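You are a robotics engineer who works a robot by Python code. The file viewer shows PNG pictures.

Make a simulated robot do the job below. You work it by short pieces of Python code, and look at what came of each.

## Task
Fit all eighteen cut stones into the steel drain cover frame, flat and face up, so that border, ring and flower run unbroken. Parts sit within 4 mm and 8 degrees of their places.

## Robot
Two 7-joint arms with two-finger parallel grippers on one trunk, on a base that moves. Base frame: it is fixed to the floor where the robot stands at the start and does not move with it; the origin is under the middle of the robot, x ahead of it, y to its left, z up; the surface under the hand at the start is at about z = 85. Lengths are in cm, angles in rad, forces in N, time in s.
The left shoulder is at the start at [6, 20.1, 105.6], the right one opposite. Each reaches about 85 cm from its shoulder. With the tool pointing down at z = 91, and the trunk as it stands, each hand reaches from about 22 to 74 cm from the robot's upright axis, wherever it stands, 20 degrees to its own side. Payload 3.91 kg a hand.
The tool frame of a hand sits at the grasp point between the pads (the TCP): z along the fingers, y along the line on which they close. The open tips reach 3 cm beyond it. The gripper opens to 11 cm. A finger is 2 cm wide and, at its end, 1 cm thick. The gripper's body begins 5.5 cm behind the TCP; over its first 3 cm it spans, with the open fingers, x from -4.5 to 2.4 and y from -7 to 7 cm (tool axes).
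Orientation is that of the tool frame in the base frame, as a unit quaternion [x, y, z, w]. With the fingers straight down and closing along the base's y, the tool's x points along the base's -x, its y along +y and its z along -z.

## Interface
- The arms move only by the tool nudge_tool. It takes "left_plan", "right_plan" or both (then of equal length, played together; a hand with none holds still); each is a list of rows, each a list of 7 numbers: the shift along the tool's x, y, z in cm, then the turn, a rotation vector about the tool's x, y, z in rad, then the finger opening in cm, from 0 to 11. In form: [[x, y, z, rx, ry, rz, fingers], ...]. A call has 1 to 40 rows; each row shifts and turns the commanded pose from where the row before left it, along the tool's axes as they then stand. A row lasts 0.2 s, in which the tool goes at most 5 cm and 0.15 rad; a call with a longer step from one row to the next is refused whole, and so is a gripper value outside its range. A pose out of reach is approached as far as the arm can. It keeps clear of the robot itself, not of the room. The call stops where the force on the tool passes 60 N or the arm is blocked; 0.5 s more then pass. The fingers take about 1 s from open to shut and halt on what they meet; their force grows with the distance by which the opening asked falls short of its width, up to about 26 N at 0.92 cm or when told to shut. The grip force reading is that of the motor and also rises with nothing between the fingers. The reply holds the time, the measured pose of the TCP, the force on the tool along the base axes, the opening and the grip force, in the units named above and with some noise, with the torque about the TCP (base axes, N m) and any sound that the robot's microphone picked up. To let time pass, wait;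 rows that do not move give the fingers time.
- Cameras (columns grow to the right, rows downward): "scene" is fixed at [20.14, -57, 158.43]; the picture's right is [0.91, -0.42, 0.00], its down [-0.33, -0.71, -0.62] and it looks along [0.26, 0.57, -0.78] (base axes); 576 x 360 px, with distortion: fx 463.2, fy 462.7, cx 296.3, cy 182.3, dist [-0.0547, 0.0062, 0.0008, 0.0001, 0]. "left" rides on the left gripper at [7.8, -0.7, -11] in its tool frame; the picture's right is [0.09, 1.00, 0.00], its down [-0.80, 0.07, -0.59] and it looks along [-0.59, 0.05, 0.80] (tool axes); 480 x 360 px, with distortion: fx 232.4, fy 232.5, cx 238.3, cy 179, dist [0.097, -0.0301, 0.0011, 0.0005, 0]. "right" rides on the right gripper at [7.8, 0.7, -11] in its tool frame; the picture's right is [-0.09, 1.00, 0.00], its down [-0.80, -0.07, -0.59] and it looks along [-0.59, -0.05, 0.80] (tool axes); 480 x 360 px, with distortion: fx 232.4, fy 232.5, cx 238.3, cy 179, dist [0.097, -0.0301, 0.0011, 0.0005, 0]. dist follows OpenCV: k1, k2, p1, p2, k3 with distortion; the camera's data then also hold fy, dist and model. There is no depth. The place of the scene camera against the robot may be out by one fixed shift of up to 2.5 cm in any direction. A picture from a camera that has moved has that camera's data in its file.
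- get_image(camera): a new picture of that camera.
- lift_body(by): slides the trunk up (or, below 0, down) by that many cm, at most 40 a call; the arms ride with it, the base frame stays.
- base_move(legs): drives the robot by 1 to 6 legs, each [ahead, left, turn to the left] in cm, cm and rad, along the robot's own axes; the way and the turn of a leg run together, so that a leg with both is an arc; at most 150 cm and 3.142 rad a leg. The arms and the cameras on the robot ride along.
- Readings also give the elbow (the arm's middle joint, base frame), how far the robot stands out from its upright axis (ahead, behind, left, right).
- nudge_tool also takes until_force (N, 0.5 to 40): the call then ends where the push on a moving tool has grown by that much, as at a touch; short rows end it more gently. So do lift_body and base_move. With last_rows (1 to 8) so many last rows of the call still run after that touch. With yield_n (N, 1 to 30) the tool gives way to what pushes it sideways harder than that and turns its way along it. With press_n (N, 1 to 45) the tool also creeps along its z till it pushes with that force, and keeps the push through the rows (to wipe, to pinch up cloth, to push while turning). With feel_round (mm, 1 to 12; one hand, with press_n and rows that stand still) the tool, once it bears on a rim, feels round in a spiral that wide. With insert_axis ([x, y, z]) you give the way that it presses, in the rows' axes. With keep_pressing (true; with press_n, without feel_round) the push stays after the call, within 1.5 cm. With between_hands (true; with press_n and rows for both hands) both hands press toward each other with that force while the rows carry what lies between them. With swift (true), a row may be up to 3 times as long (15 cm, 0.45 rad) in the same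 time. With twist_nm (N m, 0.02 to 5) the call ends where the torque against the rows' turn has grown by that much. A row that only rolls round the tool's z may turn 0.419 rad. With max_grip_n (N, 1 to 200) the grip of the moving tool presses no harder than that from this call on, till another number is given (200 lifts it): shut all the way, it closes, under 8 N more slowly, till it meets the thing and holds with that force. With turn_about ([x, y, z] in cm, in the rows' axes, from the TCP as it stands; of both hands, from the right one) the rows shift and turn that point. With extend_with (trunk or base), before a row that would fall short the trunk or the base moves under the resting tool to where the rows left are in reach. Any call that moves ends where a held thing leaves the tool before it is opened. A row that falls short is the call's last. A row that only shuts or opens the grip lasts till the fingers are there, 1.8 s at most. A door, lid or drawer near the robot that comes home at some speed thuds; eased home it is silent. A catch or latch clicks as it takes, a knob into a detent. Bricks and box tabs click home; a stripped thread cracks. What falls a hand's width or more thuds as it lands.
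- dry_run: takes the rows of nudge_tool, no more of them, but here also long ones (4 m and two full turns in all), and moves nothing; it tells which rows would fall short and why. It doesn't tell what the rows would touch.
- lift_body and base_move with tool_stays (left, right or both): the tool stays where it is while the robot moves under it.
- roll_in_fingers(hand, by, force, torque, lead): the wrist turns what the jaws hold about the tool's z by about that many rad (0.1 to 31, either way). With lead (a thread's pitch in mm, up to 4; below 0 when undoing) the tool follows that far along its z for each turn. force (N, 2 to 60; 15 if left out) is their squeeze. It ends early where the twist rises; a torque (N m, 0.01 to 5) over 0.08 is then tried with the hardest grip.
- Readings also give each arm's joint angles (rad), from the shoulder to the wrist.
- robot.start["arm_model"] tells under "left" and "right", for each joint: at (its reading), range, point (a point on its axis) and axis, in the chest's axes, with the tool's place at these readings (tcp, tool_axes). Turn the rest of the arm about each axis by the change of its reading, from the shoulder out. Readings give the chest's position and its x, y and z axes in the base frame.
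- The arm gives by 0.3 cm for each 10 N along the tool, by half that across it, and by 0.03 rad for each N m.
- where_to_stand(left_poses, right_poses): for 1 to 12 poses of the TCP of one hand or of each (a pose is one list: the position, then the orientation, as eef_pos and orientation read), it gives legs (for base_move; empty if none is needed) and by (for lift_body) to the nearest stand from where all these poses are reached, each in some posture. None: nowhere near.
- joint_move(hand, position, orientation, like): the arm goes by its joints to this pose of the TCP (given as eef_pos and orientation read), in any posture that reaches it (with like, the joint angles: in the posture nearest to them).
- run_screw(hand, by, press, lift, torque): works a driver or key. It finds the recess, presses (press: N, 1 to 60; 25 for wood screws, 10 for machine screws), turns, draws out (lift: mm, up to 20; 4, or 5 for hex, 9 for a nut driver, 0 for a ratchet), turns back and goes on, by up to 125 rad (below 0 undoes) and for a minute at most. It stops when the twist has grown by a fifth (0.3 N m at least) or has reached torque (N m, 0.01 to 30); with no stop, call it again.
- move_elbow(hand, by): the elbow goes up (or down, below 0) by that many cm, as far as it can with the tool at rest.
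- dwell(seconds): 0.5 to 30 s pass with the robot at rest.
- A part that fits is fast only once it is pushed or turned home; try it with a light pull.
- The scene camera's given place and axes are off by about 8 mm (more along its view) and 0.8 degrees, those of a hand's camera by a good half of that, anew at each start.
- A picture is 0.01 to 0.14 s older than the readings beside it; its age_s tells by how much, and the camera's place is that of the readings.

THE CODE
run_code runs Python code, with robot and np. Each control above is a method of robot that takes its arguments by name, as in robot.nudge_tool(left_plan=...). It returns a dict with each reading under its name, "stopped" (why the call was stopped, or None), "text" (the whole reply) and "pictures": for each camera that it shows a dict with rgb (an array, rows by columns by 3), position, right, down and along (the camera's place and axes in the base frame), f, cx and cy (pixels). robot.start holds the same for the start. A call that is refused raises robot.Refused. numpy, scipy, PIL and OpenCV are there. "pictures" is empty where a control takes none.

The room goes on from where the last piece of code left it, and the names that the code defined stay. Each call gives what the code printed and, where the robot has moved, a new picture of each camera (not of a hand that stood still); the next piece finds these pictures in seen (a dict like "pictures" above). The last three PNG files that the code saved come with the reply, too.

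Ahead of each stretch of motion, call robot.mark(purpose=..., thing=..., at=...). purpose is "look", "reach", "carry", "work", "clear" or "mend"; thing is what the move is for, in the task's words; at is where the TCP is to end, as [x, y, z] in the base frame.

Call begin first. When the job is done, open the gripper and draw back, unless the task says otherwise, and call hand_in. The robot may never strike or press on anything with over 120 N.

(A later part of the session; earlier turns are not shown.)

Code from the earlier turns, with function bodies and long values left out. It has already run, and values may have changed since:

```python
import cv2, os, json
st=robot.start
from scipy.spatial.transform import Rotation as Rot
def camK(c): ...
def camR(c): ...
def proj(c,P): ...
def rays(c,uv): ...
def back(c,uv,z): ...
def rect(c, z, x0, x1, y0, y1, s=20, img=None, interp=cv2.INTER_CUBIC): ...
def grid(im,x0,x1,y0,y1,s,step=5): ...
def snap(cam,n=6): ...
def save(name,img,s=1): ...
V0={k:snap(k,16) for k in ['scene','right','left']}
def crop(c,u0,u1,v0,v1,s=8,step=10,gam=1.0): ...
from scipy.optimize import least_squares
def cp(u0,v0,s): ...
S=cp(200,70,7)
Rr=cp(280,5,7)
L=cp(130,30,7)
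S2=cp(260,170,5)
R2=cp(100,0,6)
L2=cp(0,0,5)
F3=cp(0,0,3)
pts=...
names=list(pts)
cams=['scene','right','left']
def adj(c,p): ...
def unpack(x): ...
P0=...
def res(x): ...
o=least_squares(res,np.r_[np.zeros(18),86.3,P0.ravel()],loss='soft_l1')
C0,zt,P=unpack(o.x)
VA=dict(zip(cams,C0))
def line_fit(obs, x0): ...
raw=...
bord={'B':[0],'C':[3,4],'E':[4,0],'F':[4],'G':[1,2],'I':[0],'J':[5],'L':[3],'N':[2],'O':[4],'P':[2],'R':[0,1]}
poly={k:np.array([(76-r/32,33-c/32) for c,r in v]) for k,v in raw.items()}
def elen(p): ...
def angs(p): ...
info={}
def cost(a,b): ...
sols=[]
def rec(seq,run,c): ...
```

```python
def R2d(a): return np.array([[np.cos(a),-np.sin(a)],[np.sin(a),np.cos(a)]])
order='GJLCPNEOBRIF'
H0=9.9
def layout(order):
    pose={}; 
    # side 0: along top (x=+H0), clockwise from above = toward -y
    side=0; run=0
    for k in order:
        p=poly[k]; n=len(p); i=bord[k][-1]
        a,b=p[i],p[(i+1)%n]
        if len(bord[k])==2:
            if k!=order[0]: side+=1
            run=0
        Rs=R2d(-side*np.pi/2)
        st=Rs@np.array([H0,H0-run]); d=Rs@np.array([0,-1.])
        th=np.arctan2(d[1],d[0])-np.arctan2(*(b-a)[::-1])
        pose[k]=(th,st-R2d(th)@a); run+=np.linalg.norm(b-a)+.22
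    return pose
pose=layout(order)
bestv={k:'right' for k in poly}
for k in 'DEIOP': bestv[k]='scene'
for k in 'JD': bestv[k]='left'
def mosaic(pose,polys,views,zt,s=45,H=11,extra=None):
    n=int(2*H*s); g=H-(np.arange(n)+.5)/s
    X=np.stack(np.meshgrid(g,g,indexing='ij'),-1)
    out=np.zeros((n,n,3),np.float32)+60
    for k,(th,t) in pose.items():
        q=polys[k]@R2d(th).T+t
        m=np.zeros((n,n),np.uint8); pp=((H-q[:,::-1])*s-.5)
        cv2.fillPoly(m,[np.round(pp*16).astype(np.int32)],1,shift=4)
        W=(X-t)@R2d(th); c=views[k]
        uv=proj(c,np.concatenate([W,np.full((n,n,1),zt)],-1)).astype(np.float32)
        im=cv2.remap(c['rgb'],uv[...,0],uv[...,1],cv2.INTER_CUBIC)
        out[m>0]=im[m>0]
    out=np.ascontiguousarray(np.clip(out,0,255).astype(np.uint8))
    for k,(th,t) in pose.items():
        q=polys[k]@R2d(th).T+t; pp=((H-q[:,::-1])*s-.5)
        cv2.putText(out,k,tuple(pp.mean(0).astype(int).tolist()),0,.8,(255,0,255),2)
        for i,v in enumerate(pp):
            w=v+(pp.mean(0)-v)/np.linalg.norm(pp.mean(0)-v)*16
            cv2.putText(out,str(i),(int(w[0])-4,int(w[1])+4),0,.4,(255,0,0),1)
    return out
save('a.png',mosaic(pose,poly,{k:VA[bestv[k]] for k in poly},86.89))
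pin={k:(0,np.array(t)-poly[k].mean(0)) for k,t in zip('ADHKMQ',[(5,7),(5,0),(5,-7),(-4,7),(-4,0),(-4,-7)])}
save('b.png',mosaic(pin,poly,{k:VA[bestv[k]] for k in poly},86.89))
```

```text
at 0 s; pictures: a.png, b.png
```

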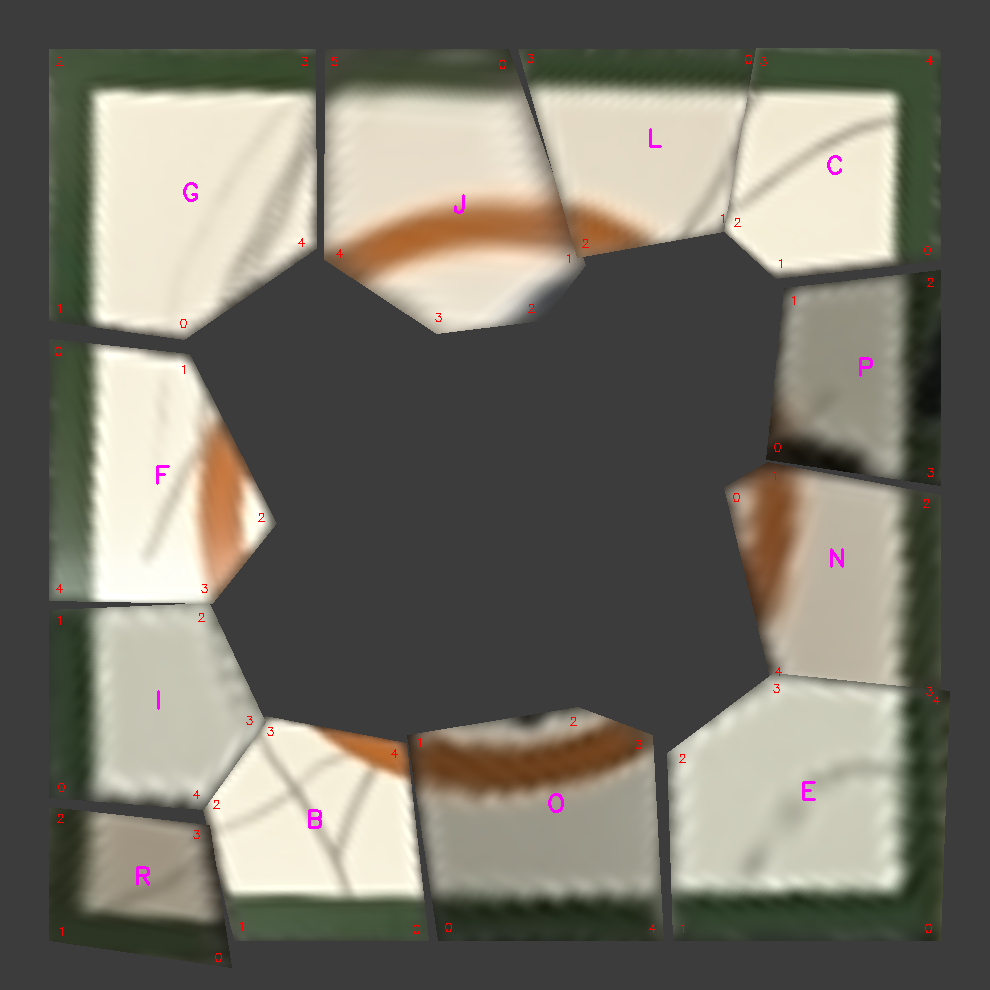

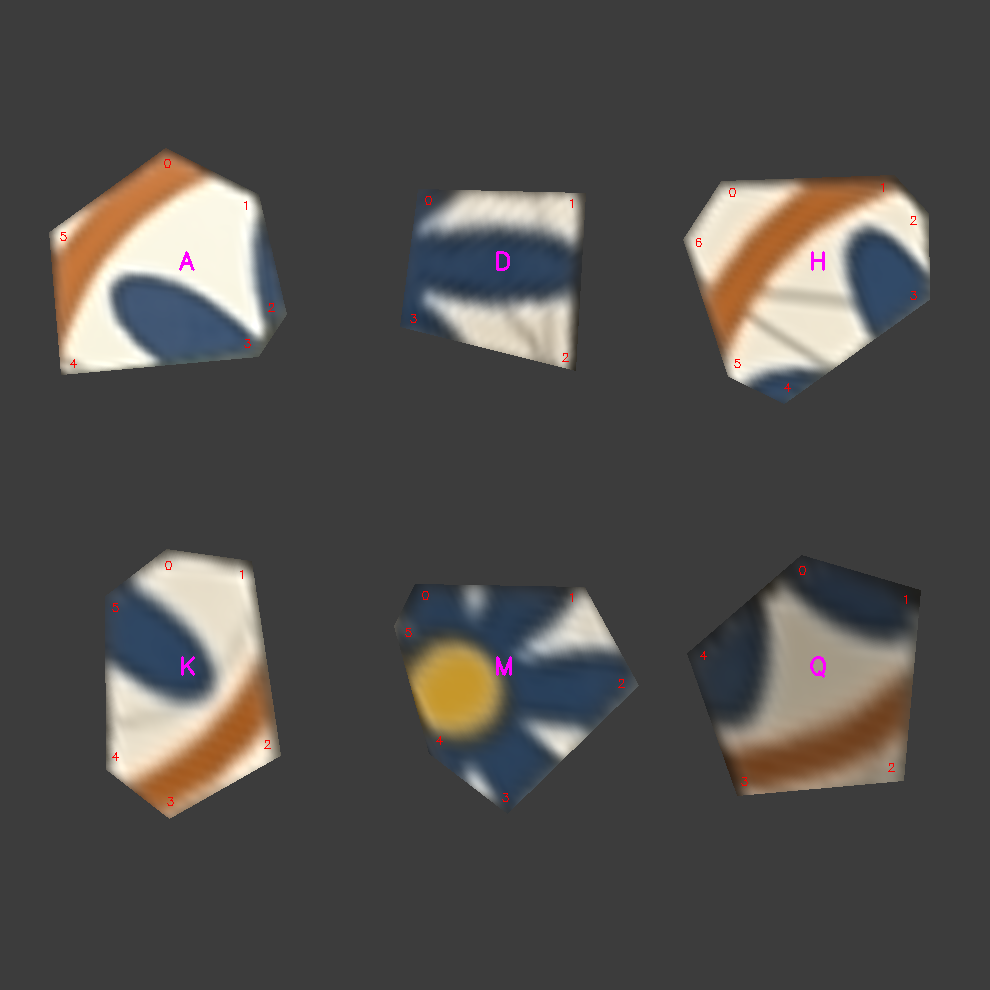

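```python
def fit2d(a,b):
    a=np.array(a);b=np.array(b);ma=a.mean(0);mb=b.mean(0);A=a-ma;B=b-mb
    th=np.arctan2((A[:,0]*B[:,1]-A[:,1]*B[:,0]).sum(),(A*B).sum()); return th,mb-R2d(th)@ma
def W(k,i): th,t=pose[k]; return R2d(th)@poly[k][i]+t
def put(k,m): pose[k]=fit2d([poly[k][i] for i,_,_ in m],[W(o,j) for _,o,j in m])
put('Q',[(1,'F',2),(2,'F',1),(3,'G',4),(4,'J',3)])
put('A',[(4,'B',4),(5,'I',3),(0,'F',3),(1,'F',2)])
put('H',[(5,'L',2),(6,'L',1),(0,'C',1),(1,'P',0),(2,'N',0),(4,'J',2)])
put('K',[(1,'N',0),(2,'N',4),(3,'E',2),(4,'O',2)])
save('a.png',mosaic(pose,poly,{k:VA[bestv[k]] for k in poly},86.89))
```

```text
at 0 s; pictures: a.png
```

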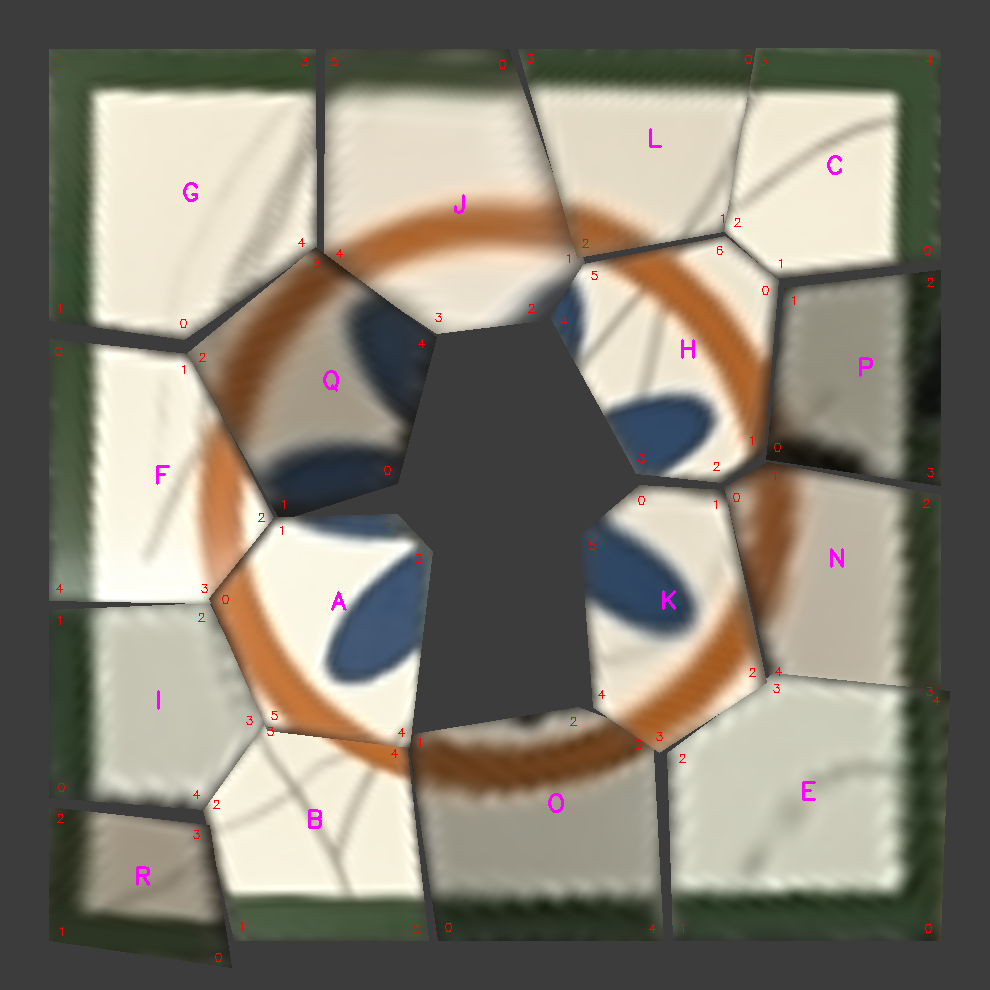

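```python
put('M',[(0,'Q',0),(1,'J',3),(2,'J',2),(3,'K',0),(4,'K',5),(5,'A',3)])
put('D',[(0,'K',5),(1,'K',4),(2,'A',4),(3,'A',3)])
AM=st['arm_model']
def chain(side,q,chest):
    m=AM[side]; R=np.eye(3); t=np.zeros(3); P=[];Ax=[]
    for i in range(7):
        p=R@np.array(m['point'][i])+t; a=R@np.array(m['axis'][i]); a/=np.linalg.norm(a)
        P.append(p+chest);Ax.append(a)
        Ri=Rot.from_rotvec(a*(q[i]-m['at'][i])).as_matrix()
        t=Ri@(t-p)+p; R=Ri@R
    return np.array(P),np.array(Ax),R@np.array(m['tcp'])+t+chest,R@np.array(m['tool_axes']).T
im=crop(VA['scene'],0,380,0,360,4,step=20,gam=.6)
for side in ['right','left']:
    Pj,Ax,tcp,Rt=chain(side,st[side+'_joint angles'],np.array(st['chest position']))
    print(side,Pj,tcp,Rt)
    for p in list(Pj)+[tcp]:
        u=proj(VA['scene'],p); cv2.circle(im,tuple(((u+.5)*4).astype(int).tolist()),5,(255,0,0),-1)
for z,col in ((105,(0,255,0)),(85,(255,255,0)),(25,(255,0,255))):
    for x in (10,15,20,25,30):
        for y in (-10,0,10):
            u=(proj(VA['scene'],[x,y,z])+.5)*4; cv2.circle(im,tuple(u.astype(int).tolist()),3,col,-1)
            if y==0: cv2.putText(im,str(x),tuple(u.astype(int).tolist()),0,.5,col,1)
save('a.png',im)
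save('b.png',grid(rect(VA['right'],85,20,85,-110,0,10),20,85,-110,0,10,10))
r=robot.dry_run(right_plan=[[0,0,25,0,0,0,11]]); print(r)
print(robot.where_to_stand(left_poses=[[68.5,27,89.5,0,1,0,0],[56,-27,89.5,0,1,0,0],[41,-11,89.5,0,1,0,0],[44,27,89.5,0,1,0,0]]))
print(robot.where_to_stand(right_poses=[[68.5,27,89.5,0,1,0,0],[56,-27,89.5,0,1,0,0],[41,-11,89.5,0,1,0,0],[44,27,89.5,0,1,0,0]]))
```

```text
right [[  6.11  -14.65   90.52 ]
 [  6.11  -20.17  105.63 ]
 [  8.24  -23.132 115.092]
 [ 13.236 -30.035 137.166]
 [ 22.213 -25.734 137.896]
 [ 41.299 -16.602 139.46 ]
 [ 41.309 -16.584 132.46 ]] [ 41.34  -16.558 118.96 ] [[-1.     0.     0.002]
 [ 0.     1.     0.002]
 [-0.002  0.002 -1.   ]]
left [[  6.11   14.59   90.52 ]
 [  6.11   20.11  105.64 ]
 [ -0.819  22.437 112.672]
 [-16.988  27.859 129.076]
 [ -7.099  27.578 127.721]
 [ 13.911  26.996 124.831]
 [ 17.196  24.808 119.038]] [ 23.518  20.6   107.882] [[-0.882 -0.052  0.468]
 [-0.22   0.924 -0.312]
 [-0.417 -0.378 -0.827]]
{'stopped': None, 'text': 'every row is in reach', 'every row is in reach': '', 'pictures': {}}
{'stopped': None, 'text': 'legs: [[22.5, -7.5, 0.0]]\nby: -10.0', 'legs': [[22.5, -7.5, 0.0]], 'by': -10.0, 'pictures': {}}
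{'stopped': None, 'text': 'legs: [[7.5, 0.0, 0.0], [0.0, 0.0, 1.047]]\nby: -10.0', 'legs': [[7.5, 0.0, 0.0], [0.0, 0.0, 1.047]], 'by': -10.0, 'pictures': {}}
at 0 s; pictures: scene, a.png, b.png
```

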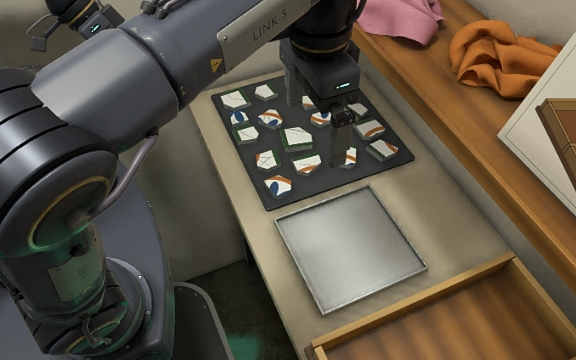

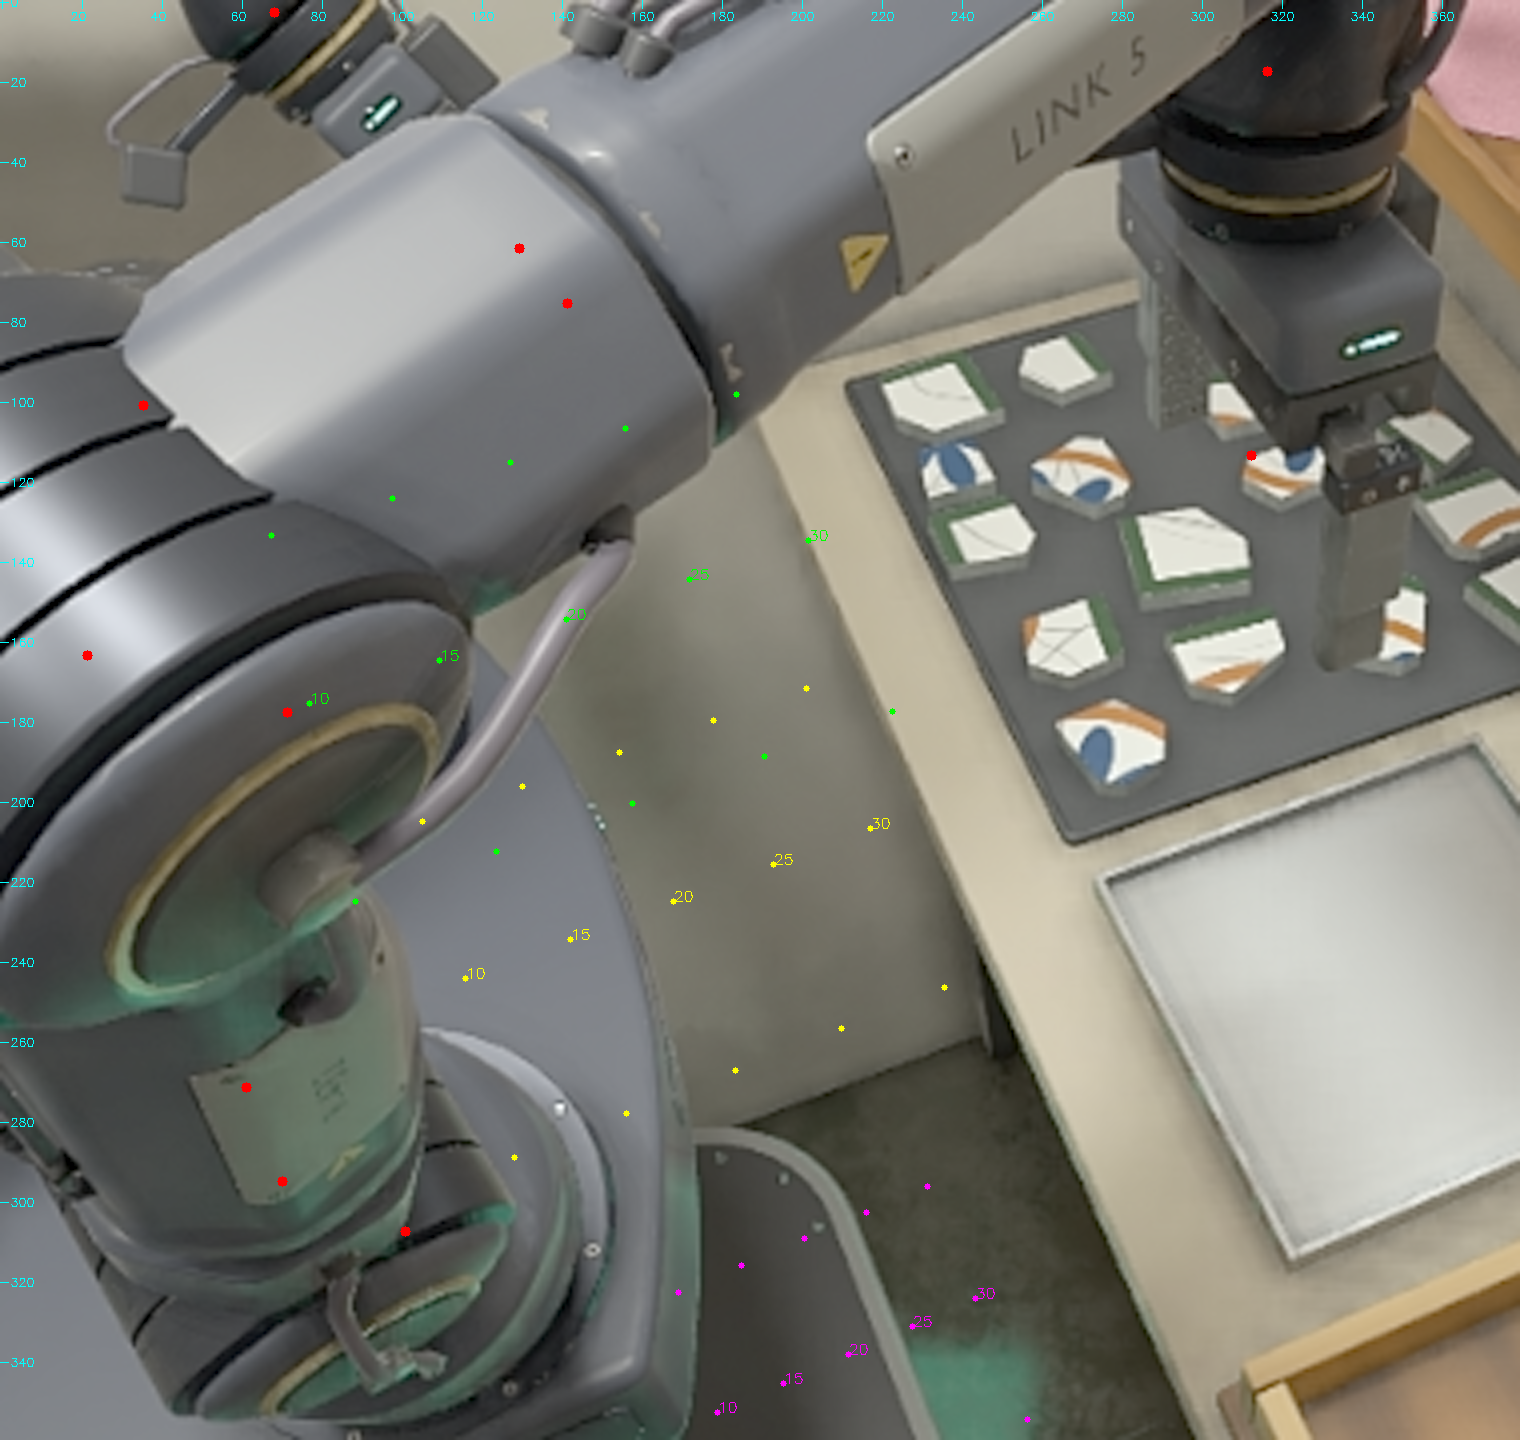

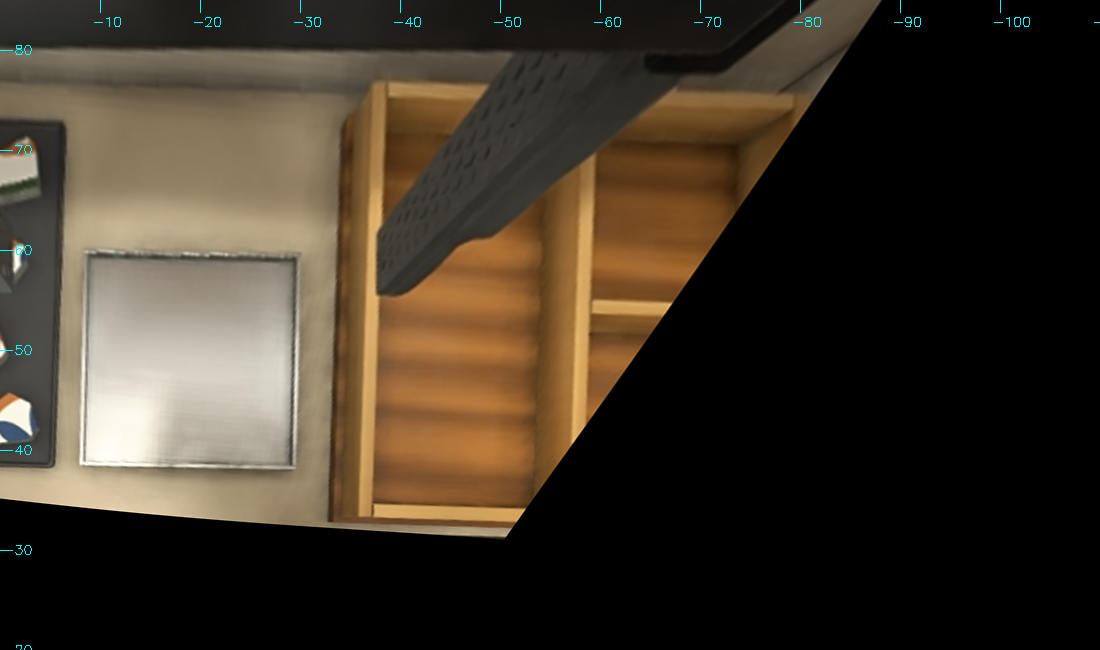

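```python
print('chest front',back(VA['scene'],[(150,205),(163,245),(172,280),(175,320)],90))
last=st; LOG=[]
def do(r):
    global last
    last=r; LOG.append({k:v for k,v in r.items() if k!='pictures'}); return r
def cur(side='left',r=None):
    r=r or last
    return np.array(r[side+'_eef_pos'],float),Rot.from_quat(r[side+'_orientation']).as_matrix()
def torows(p0,R0,Ps,Rs,Ws):
    rows=[]
    for p,R,w in zip(Ps,Rs,Ws):
        rows.append([float(v) for v in list(R0.T@(p-p0))+list(Rot.from_matrix(R0.T@R).as_rotvec())+[w]]); p0,R0=p,R
    return rows
def ease(n):
    # trapezoid speed profile with soft ends, n steps
    t=(np.arange(n)+.5)/n; a=min(.5,3.0/n)
    v=np.minimum(1,np.minimum(t,1-t)/a); v=np.sin(v*np.pi/2)
    return np.cumsum(v)/v.sum()
def resample(Pd,Rd,Wd,vmax=4.5,wmax=.14,nmin=2):
    Pd=np.array(Pd); rr=Rot.from_matrix(np.array(Rd))
    dp=np.linalg.norm(np.diff(Pd,axis=0),axis=1); dr=(rr[:-1].inv()*rr[1:]).magnitude()
    vm=np.broadcast_to(vmax,len(Pd))[1:]
    ds=np.maximum(dp/vm,dr/wmax)+1e-9; s=np.r_[0,np.cumsum(ds)]
    n=max(nmin,int(np.ceil(s[-1])))
    while np.diff(np.r_[0,ease(n)]).max()*s[-1]>1.0: n+=1
    u=np.clip(ease(n)*s[-1],0,s[-1])
    from scipy.spatial.transform import Slerp
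    return np.stack([np.interp(u,s,Pd[:,i]) for i in range(3)],1),Slerp(s,rr)(u).as_matrix(),np.interp(u,s,Wd)
def line(side,p1,R1,w0,w1,**kw):
    p0,R0=cur(side); t=np.linspace(0,1,60); rv=Rot.from_matrix(R0.T@R1).as_rotvec()
    P,R,Wd=resample(p0+t[:,None]*(np.array(p1)-p0),[R0@Rot.from_rotvec(rv*a).as_matrix() for a in t],w0+(w1-w0)*t,**kw)
    return torows(p0,R0,P,R,Wd)
def brief(r,side='left'):
    print('t',r['time_s'],'stop',r['stopped'],'pos',r[side+'_eef_pos'],'q',r[side+'_orientation'],'F',r[side+'_wrist_force'],'w',r[side+'_width'],'gf',r[side+'_finger_force'],'J',r[side+'_joint angles'],'elb',r[side+'_elbow'],'chest',r['chest position'])
p0,R0=cur('right')
rows=line('right',[28,-36,124],R0,11,11)
print(len(rows),robot.dry_run(right_plan=rows)['text'])
robot.mark(purpose='clear',thing='right hand out of the way of the frame and the shelf',at=[28,-36,124])
r=do(robot.nudge_tool(right_plan=rows)); print(r['text'])
V1s=snap('scene',12)
```

```text
chest front [[ 18.267   1.988  90.   ]
 [ 18.121  -7.397  90.   ]
 [ 17.637 -14.529  90.   ]
 [ 16.098 -21.358  90.   ]]
8 every row is in reach
time_s: 2.1
left_eef_pos: [23.49, 20.51, 107.82]
left_orientation: [-0.072, 0.953, -0.182, 0.232]
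left_wrist_force: [0.7, -0.2, 0.0]
left_torque: [0.0, 0.0, 0.0]
left_width: 11.01
left_finger_force: 0.0
left_joint angles: [0.033, -0.752, 0.021, 2.461, 0.038, 0.946, 0.031]
left_elbow: [-17.08, 27.89, 128.82]
right_eef_pos: [27.7, -36.05, 124.11]
right_orientation: [-0.001, 1.0, 0.001, 0.001]
right_wrist_force: [0.6, 0.2, -0.3]
right_torque: [0.01, 0.01, -0.03]
right_width: 10.99
right_finger_force: 0.1
right_joint angles: [0.023, -0.237, -0.037, 1.504, -0.37, 1.834, -0.162]
right_elbow: [-1.77, -31.21, 136.4]
right joints allow a turn about the tool's z of: [3.316, -2.967]
trunk travel left (down, up): [-50.0, 9.0]
robot x, y, heading: [-0.25, 0.27, -0.004]
stands out: [32.3, 28.7, 34.3, 43.2]
chest position: [0.11, -0.05, 105.61]
chest axes: [[1.0, 0.0, 0.0], [0.0, 1.0, 0.0002], [0.0, -0.0002, 1.0]]
at 2 s; pictures: scene, right
```

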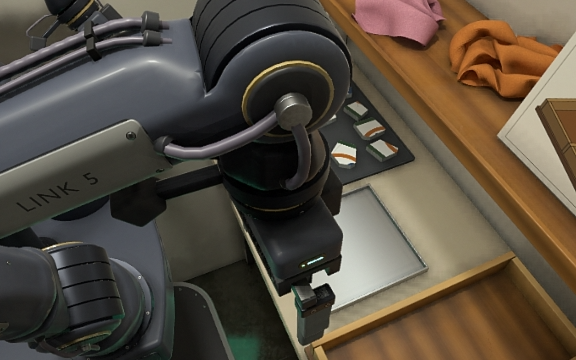

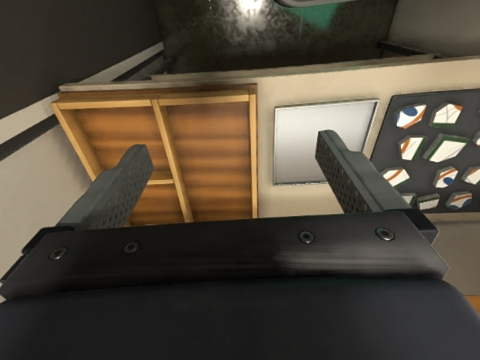

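```python
V1r=snap('right',12)
dS=o.x[0:6].copy() if False else None
def fixscene(c):
    d=dict(c)
    for k in ['position','right','down','along']: d[k]=VA['scene'][k]
    return d
V1s=fixscene(V1s)
Pj,Ax,tcp,Rt=chain('right',last['right_joint angles'],np.array(last['chest position']))
print(Pj[5],tcp)
im=crop(V1s,60,400,0,360,4,step=20,gam=.6)
def dr(P,col,closed=True):
    u=(proj(V1s,P)-[60,0]+.5)*4; cv2.polylines(im,[u.astype(np.int32)],closed,col,1)
a=Ax[5]; e1=np.array([0,0,1.]); e1-=a*(a@e1); e1/=np.linalg.norm(e1); e2=np.cross(a,e1); tt=np.linspace(0,2*np.pi,60)
for off,col in ((-4,(255,0,0)),(0,(0,255,0))):
    for rad in (3.5,4.5):
        dr(Pj[5]+a*off*np.sign(a[1])+rad*(np.cos(tt)[:,None]*e1+np.sin(tt)[:,None]*e2),col)
dr(np.array([Pj[5]+a*t for t in (-6,-5,-4,0,4)]),(255,255,0),False)
for t in (-6,-5,-4,0): cv2.circle(im,tuple(((proj(V1s,Pj[5]+a*t*np.sign(a[1]))-[60,0]+.5)*4).astype(int).tolist()),4,(255,255,0),-1)
dr(np.array([Pj[3],Pj[5],tcp]),(255,0,255),False)
cpos=tcp+Rt@np.array([7.8,.7,-11]); cv2.circle(im,tuple(((proj(V1s,cpos)-[60,0]+.5)*4).astype(int).tolist()),5,(255,0,0),-1)
for x in (9,10,11): cv2.circle(im,tuple(((proj(V1s,tcp+Rt@np.array([x,.7,-11]))-[60,0]+.5)*4).astype(int).tolist()),3,(0,255,255),-1)
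save('a.png',im)
save('b.png',crop(V1r,0,480,0,230,3,step=20,gam=.6))
save('c.png',grid(rect(V1r,85,10,80,-100,30,11),10,80,-100,30,11,10))
```

```text
[ 27.813 -36.229 144.703] [ 27.849 -36.189 124.203]
at 2 s; pictures: a.png, b.png, c.png
```

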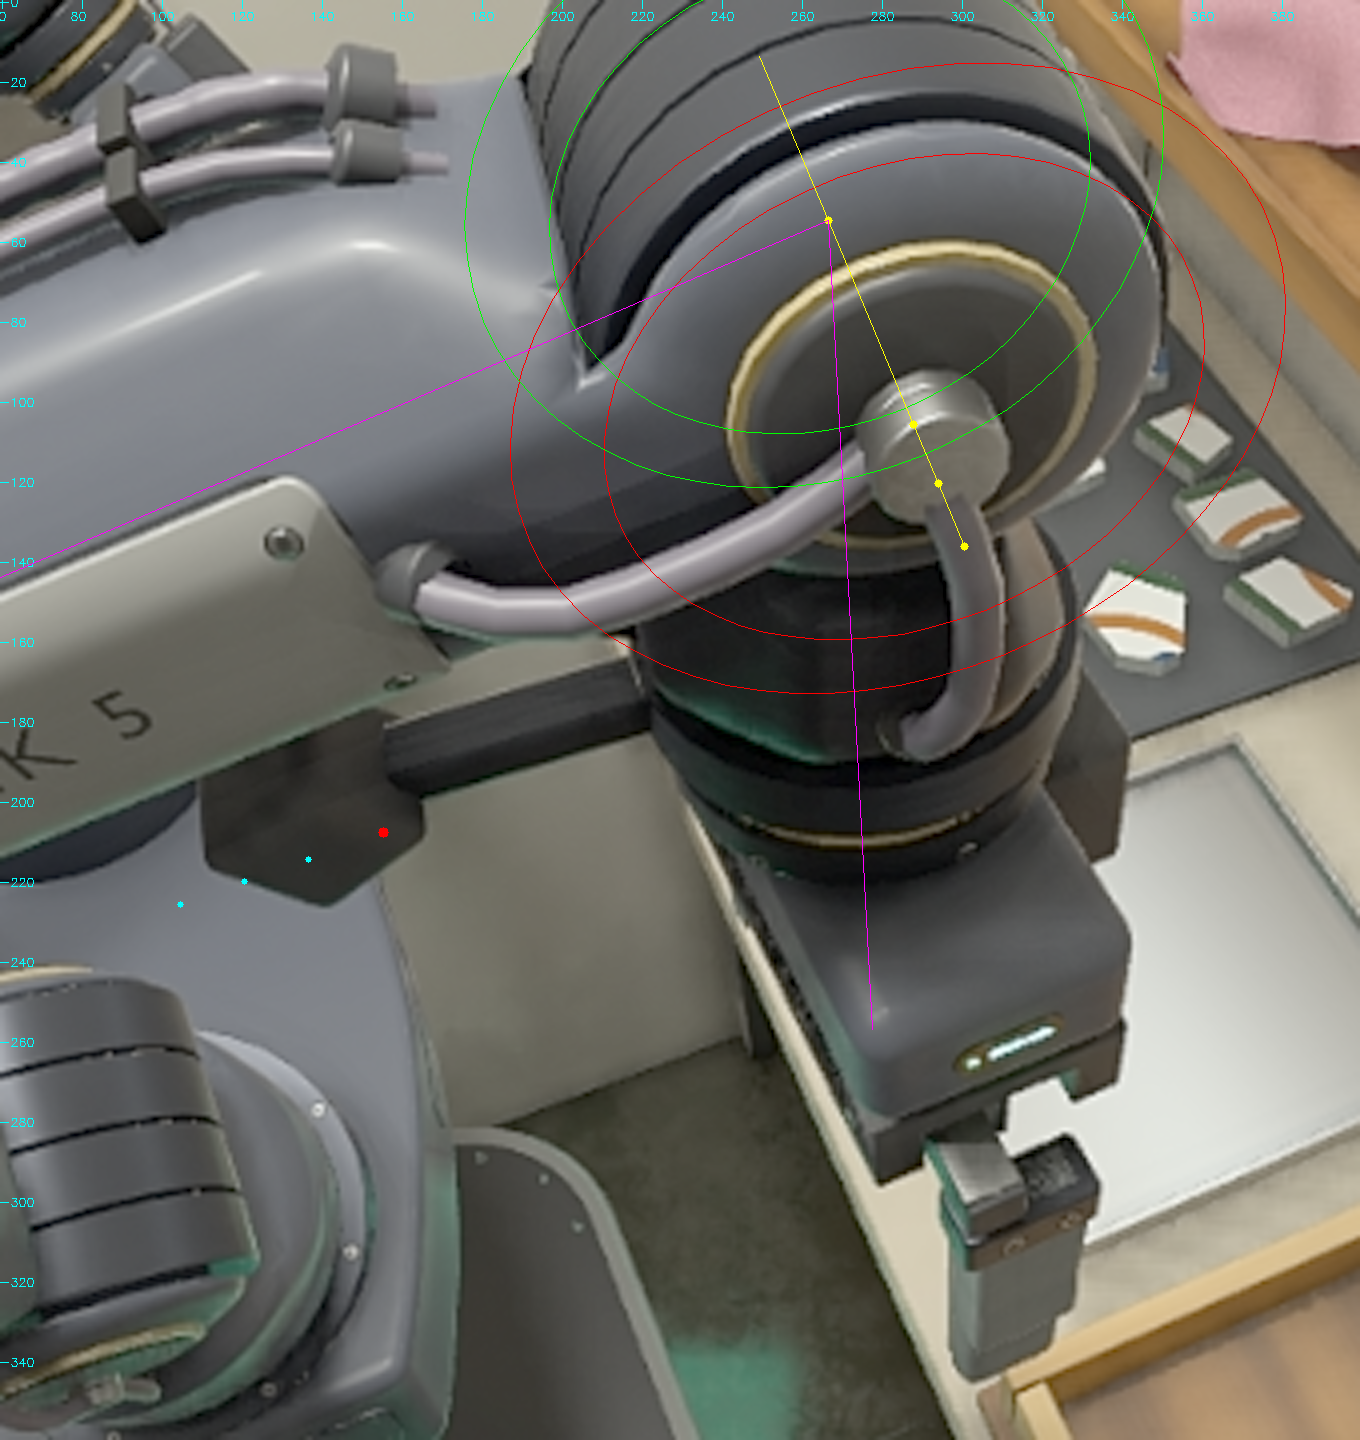

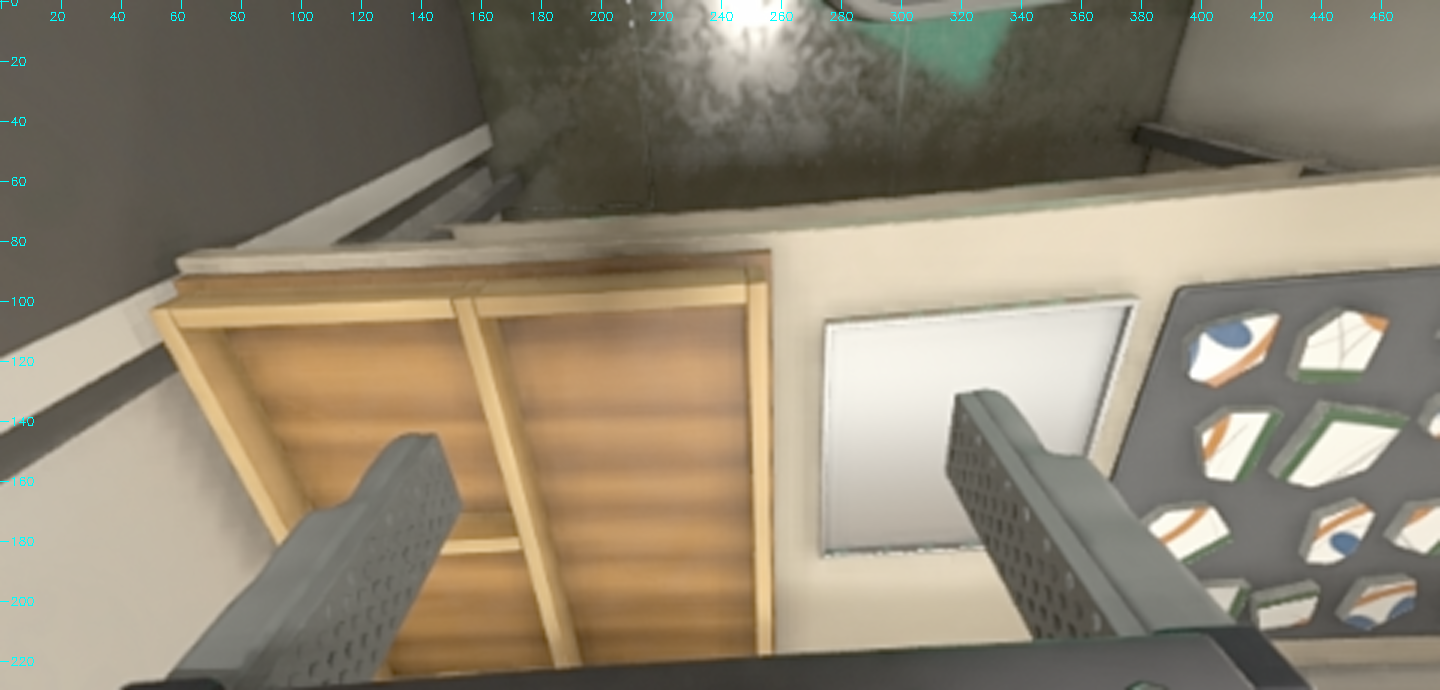

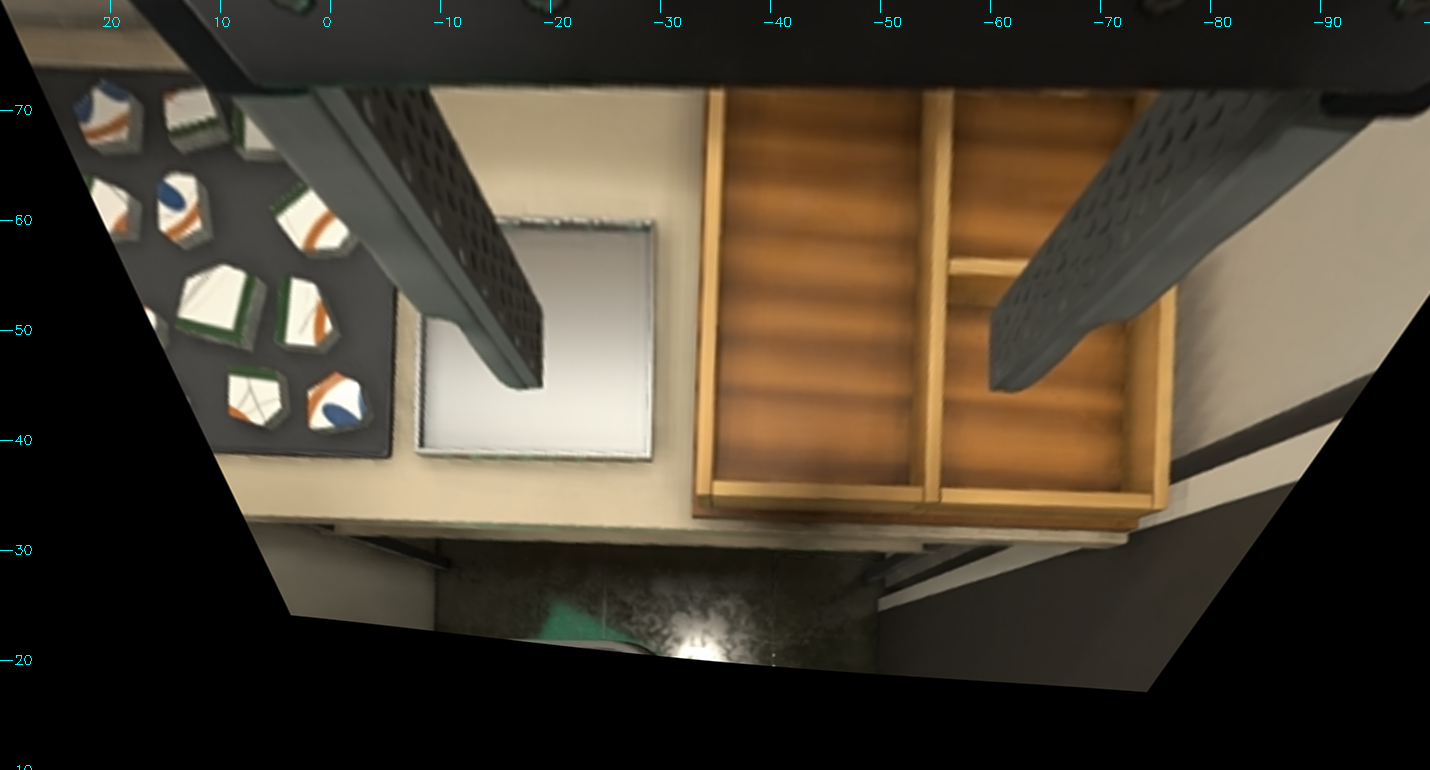

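```python
robot.mark(purpose='reach',thing='cut stones: stand from which the left hand reaches all stones and the frame',at=[33,4.3,107.8])
r=do(robot.base_move(legs=[[9.5,-16.3,0]])); print(r['text'])
if r['stopped'] is None:
    r=do(robot.lift_body(by=-20,tool_stays='left')); print(r['text'])
```

```text
time_s: 4.0
left_eef_pos: [32.65, 3.84, 107.88]
left_orientation: [-0.073, 0.953, -0.179, 0.232]
left_wrist_force: [-0.1, -0.7, -0.5]
left_torque: [0.02, -0.03, 0.0]
left_width: 11.01
left_finger_force: 0.0
left_joint angles: [0.033, -0.752, 0.021, 2.459, 0.038, 0.946, 0.033]
left_elbow: [-7.79, 11.03, 128.89]
right_eef_pos: [37.36, -52.76, 124.1]
right_orientation: [-0.002, 1.0, 0.001, 0.0]
right_wrist_force: [-0.2, -0.5, 0.3]
right_torque: [0.01, 0.04, -0.02]
right_width: 10.99
right_finger_force: 0.1
right_joint angles: [0.023, -0.237, -0.037, 1.506, -0.372, 1.834, -0.162]
right_elbow: [7.76, -47.72, 136.58]
trunk travel left (down, up): [-50.0, 9.0]
robot x, y, heading: [9.72, -16.59, 0.0]
stands out: [32.3, 28.7, 34.2, 43.2]
chest position: [9.47, -16.88, 105.5]
chest axes: [[1.0, 0.0041, -0.0001], [-0.0041, 1.0, 0.0005], [0.0001, -0.0005, 1.0]]
time_s: 7.5
left_eef_pos: [32.63, 3.89, 107.92]
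left_orientation: [-0.072, 0.953, -0.181, 0.232]
left_wrist_force: [0.3, -0.4, -0.2]
left_torque: [0.0, 0.02, -0.01]
left_width: 11.01
left_finger_force: 0.1
left_joint angles: [0.08, -0.648, 0.253, 1.792, 0.087, 1.496, 0.237]
left_elbow: [-5.16, 11.12, 111.65]
right_eef_pos: [37.41, -52.84, 104.15]
right_orientation: [-0.002, 1.0, 0.0, 0.0]
right_wrist_force: [0.2, -0.5, 1.0]
right_torque: [0.0, 0.0, 0.0]
right_width: 10.99
right_finger_force: 0.1
right_joint angles: [0.021, -0.237, -0.038, 1.501, -0.372, 1.838, -0.164]
right_elbow: [7.27, -47.83, 116.43]
trunk travel left (down, up): [-30.0, 29.0]
robot x, y, heading: [9.71, -16.58, 0.0]
stands out: [32.3, 28.7, 33.5, 43.2]
chest position: [9.47, -16.79, 85.67]
chest axes: [[1.0, 0.004, 0.0], [-0.004, 1.0, 0.0002], [0.0, -0.0002, 1.0]]
at 8 s; pictures: scene, right, left
```

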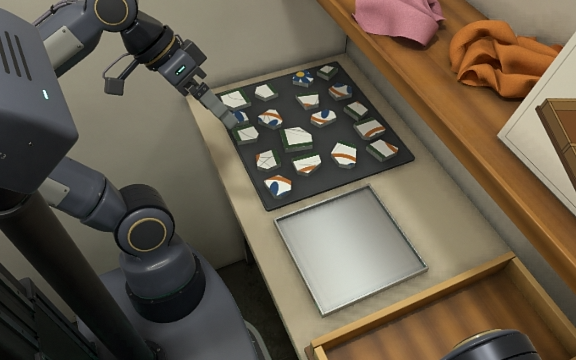

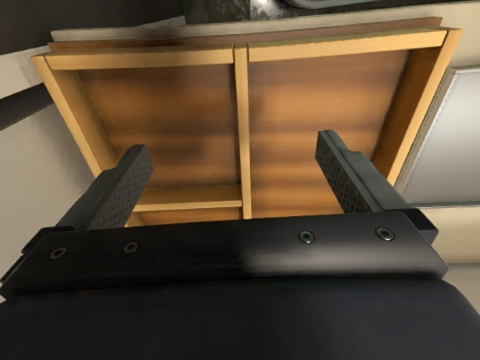

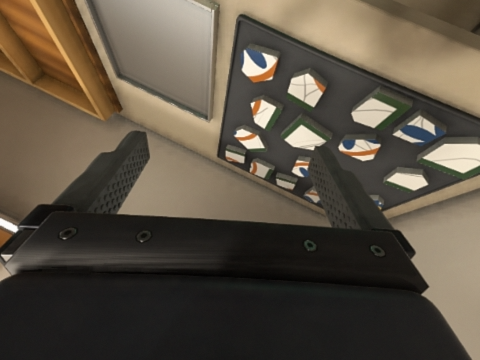

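```python
V2={k:snap(k,16) for k in ['scene','left']}
V2['left']['read']=last
K18=sorted(poly); IDX={k:i for i,k in enumerate(K18)}
PW={k:poly[k]@R2d(pose[k][0]).T+pose[k][1] for k in K18}
def cell_lines(seeds,i,g,H):
    # half planes n.x<=d
    N=[];D=[];ID=[]
    for j in range(len(seeds)):
        if j==i: continue
        n=seeds[j]-seeds[i]; n=n/np.linalg.norm(n); N.append(n); D.append(n@(seeds[i]+seeds[j])/2-g/2); ID.append(j)
    for m,n in enumerate([(1,0),(0,1),(-1,0),(0,-1)]): N.append(np.array(n,float)); D.append(H); ID.append(100+m)
    return np.array(N),np.array(D),ID
def clip_cell(N,D,ID):
    P=[np.array(v,float) for v in [(30,30),(-30,30),(-30,-30),(30,-30)]]; E=[-1]*4
    for n,d,e in zip(N,D,ID):
        Q=[];F=[]
        for a in range(len(P)):
            p,q=P[a],P[(a+1)%len(P)]; sp,sq=n@p-d,n@q-d
            if sp<=0:
                Q.append(p);F.append(E[a])
                if sq>0: Q.append(p+(q-p)*sp/(sp-sq));F.append(e)
            elif sq<=0: Q.append(p+(q-p)*sp/(sp-sq));F.append(E[a])
        P,E=Q,F
    return np.array(P),E   # ccw; edge a: P[a]->P[a+1] borders E[a]
def sres(x):
    sd=x[:36].reshape(18,2); r=[]
    for i,k in enumerate(K18):
        N,D,ID=cell_lines(sd,i,.15,9.9); p=PW[k]; q=np.roll(p,-1,0)
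        for t in (.2,.8): r+=list(((p+(q-p)*t)@N.T-D).max(1))
    return np.array(r)
o2=least_squares(sres,np.array([PW[k].mean(0) for k in K18]).ravel(),loss='soft_l1',f_scale=.1)
seeds=o2.x.reshape(18,2); print('rms',np.sqrt(np.mean(o2.fun**2)),np.abs(o2.fun).max())
im=mosaic(pose,poly,{k:VA[bestv[k]] for k in poly},86.89)
for i,k in enumerate(K18):
    Pc,E=clip_cell(*cell_lines(seeds,i,.15,9.9))
    cv2.polylines(im,[np.round(((11-Pc[:,::-1])*45-.5)*16).astype(np.int32)],True,(0,255,255),1,cv2.LINE_AA,4)
    print(k,[(K18[e] if e<100 else e,round(l,1)) for e,l in zip(E,elen(Pc).tolist())])
save('a.png',im)
save('b.png',grid(rect(fixscene(V2['scene']),86.89,36,76,-8,33,32),36,76,-8,33,32))
```

```text
rms 0.09380457618199976 0.4875990248029254
A [('B', 3.1), ('O', 0.3), ('D', 4.2), ('M', 1.1), ('Q', 2.6), ('F', 2.4), ('I', 2.7)]
B [('O', 4.3), ('A', 3.1), ('I', 2.5), ('R', 2.9), (102, 4.2)]
C [(100, 3.9), ('L', 4.2), ('H', 1.6), ('P', 3.5), (103, 4.7)]
D [('A', 4.1), ('O', 3.8), ('K', 3.6), ('M', 3.1)]
E [('N', 3.9), ('K', 2.8), ('O', 4.1), (102, 6.0), (103, 5.2)]
F [('I', 3.5), ('A', 2.4), ('Q', 4.2), ('G', 3.0), (101, 5.9)]
G [('F', 3.0), ('Q', 3.6), ('J', 4.4), (100, 6.0), (101, 6.2)]
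H [('C', 1.6), ('L', 3.1), ('J', 1.4), ('M', 4.0), ('K', 1.8), ('N', 1.0), ('P', 3.9)]
I [('R', 3.3), ('B', 2.5), ('A', 2.7), ('F', 3.5), (101, 4.3)]
J [('H', 1.4), ('L', 5.0), (100, 4.0), ('G', 4.4), ('Q', 3.3), ('M', 2.4)]
K [('D', 3.7), ('O', 1.7), ('E', 2.8), ('N', 4.3), ('H', 1.8), ('M', 2.0)]
L [('C', 4.1), (100, 5.5), ('J', 4.9), ('H', 3.1)]
M [('A', 1.1), ('D', 3.1), ('K', 1.9), ('H', 4.0), ('J', 2.4), ('Q', 3.8)]
N [('P', 4.0), ('H', 1.0), ('K', 4.3), ('E', 3.8), (103, 4.6)]
O [('E', 4.1), ('K', 1.7), ('D', 3.9), ('A', 0.3), ('B', 4.4), (102, 5.1)]
P [('C', 3.4), ('H', 3.8), ('N', 3.9), (103, 4.9)]
Q [('A', 2.6), ('M', 3.8), ('J', 3.2), ('G', 3.5), ('F', 4.1)]
R [('B', 2.8), ('I', 3.3), (101, 3.0), (102, 4.1)]
at 8 s; pictures: a.png, b.png
```

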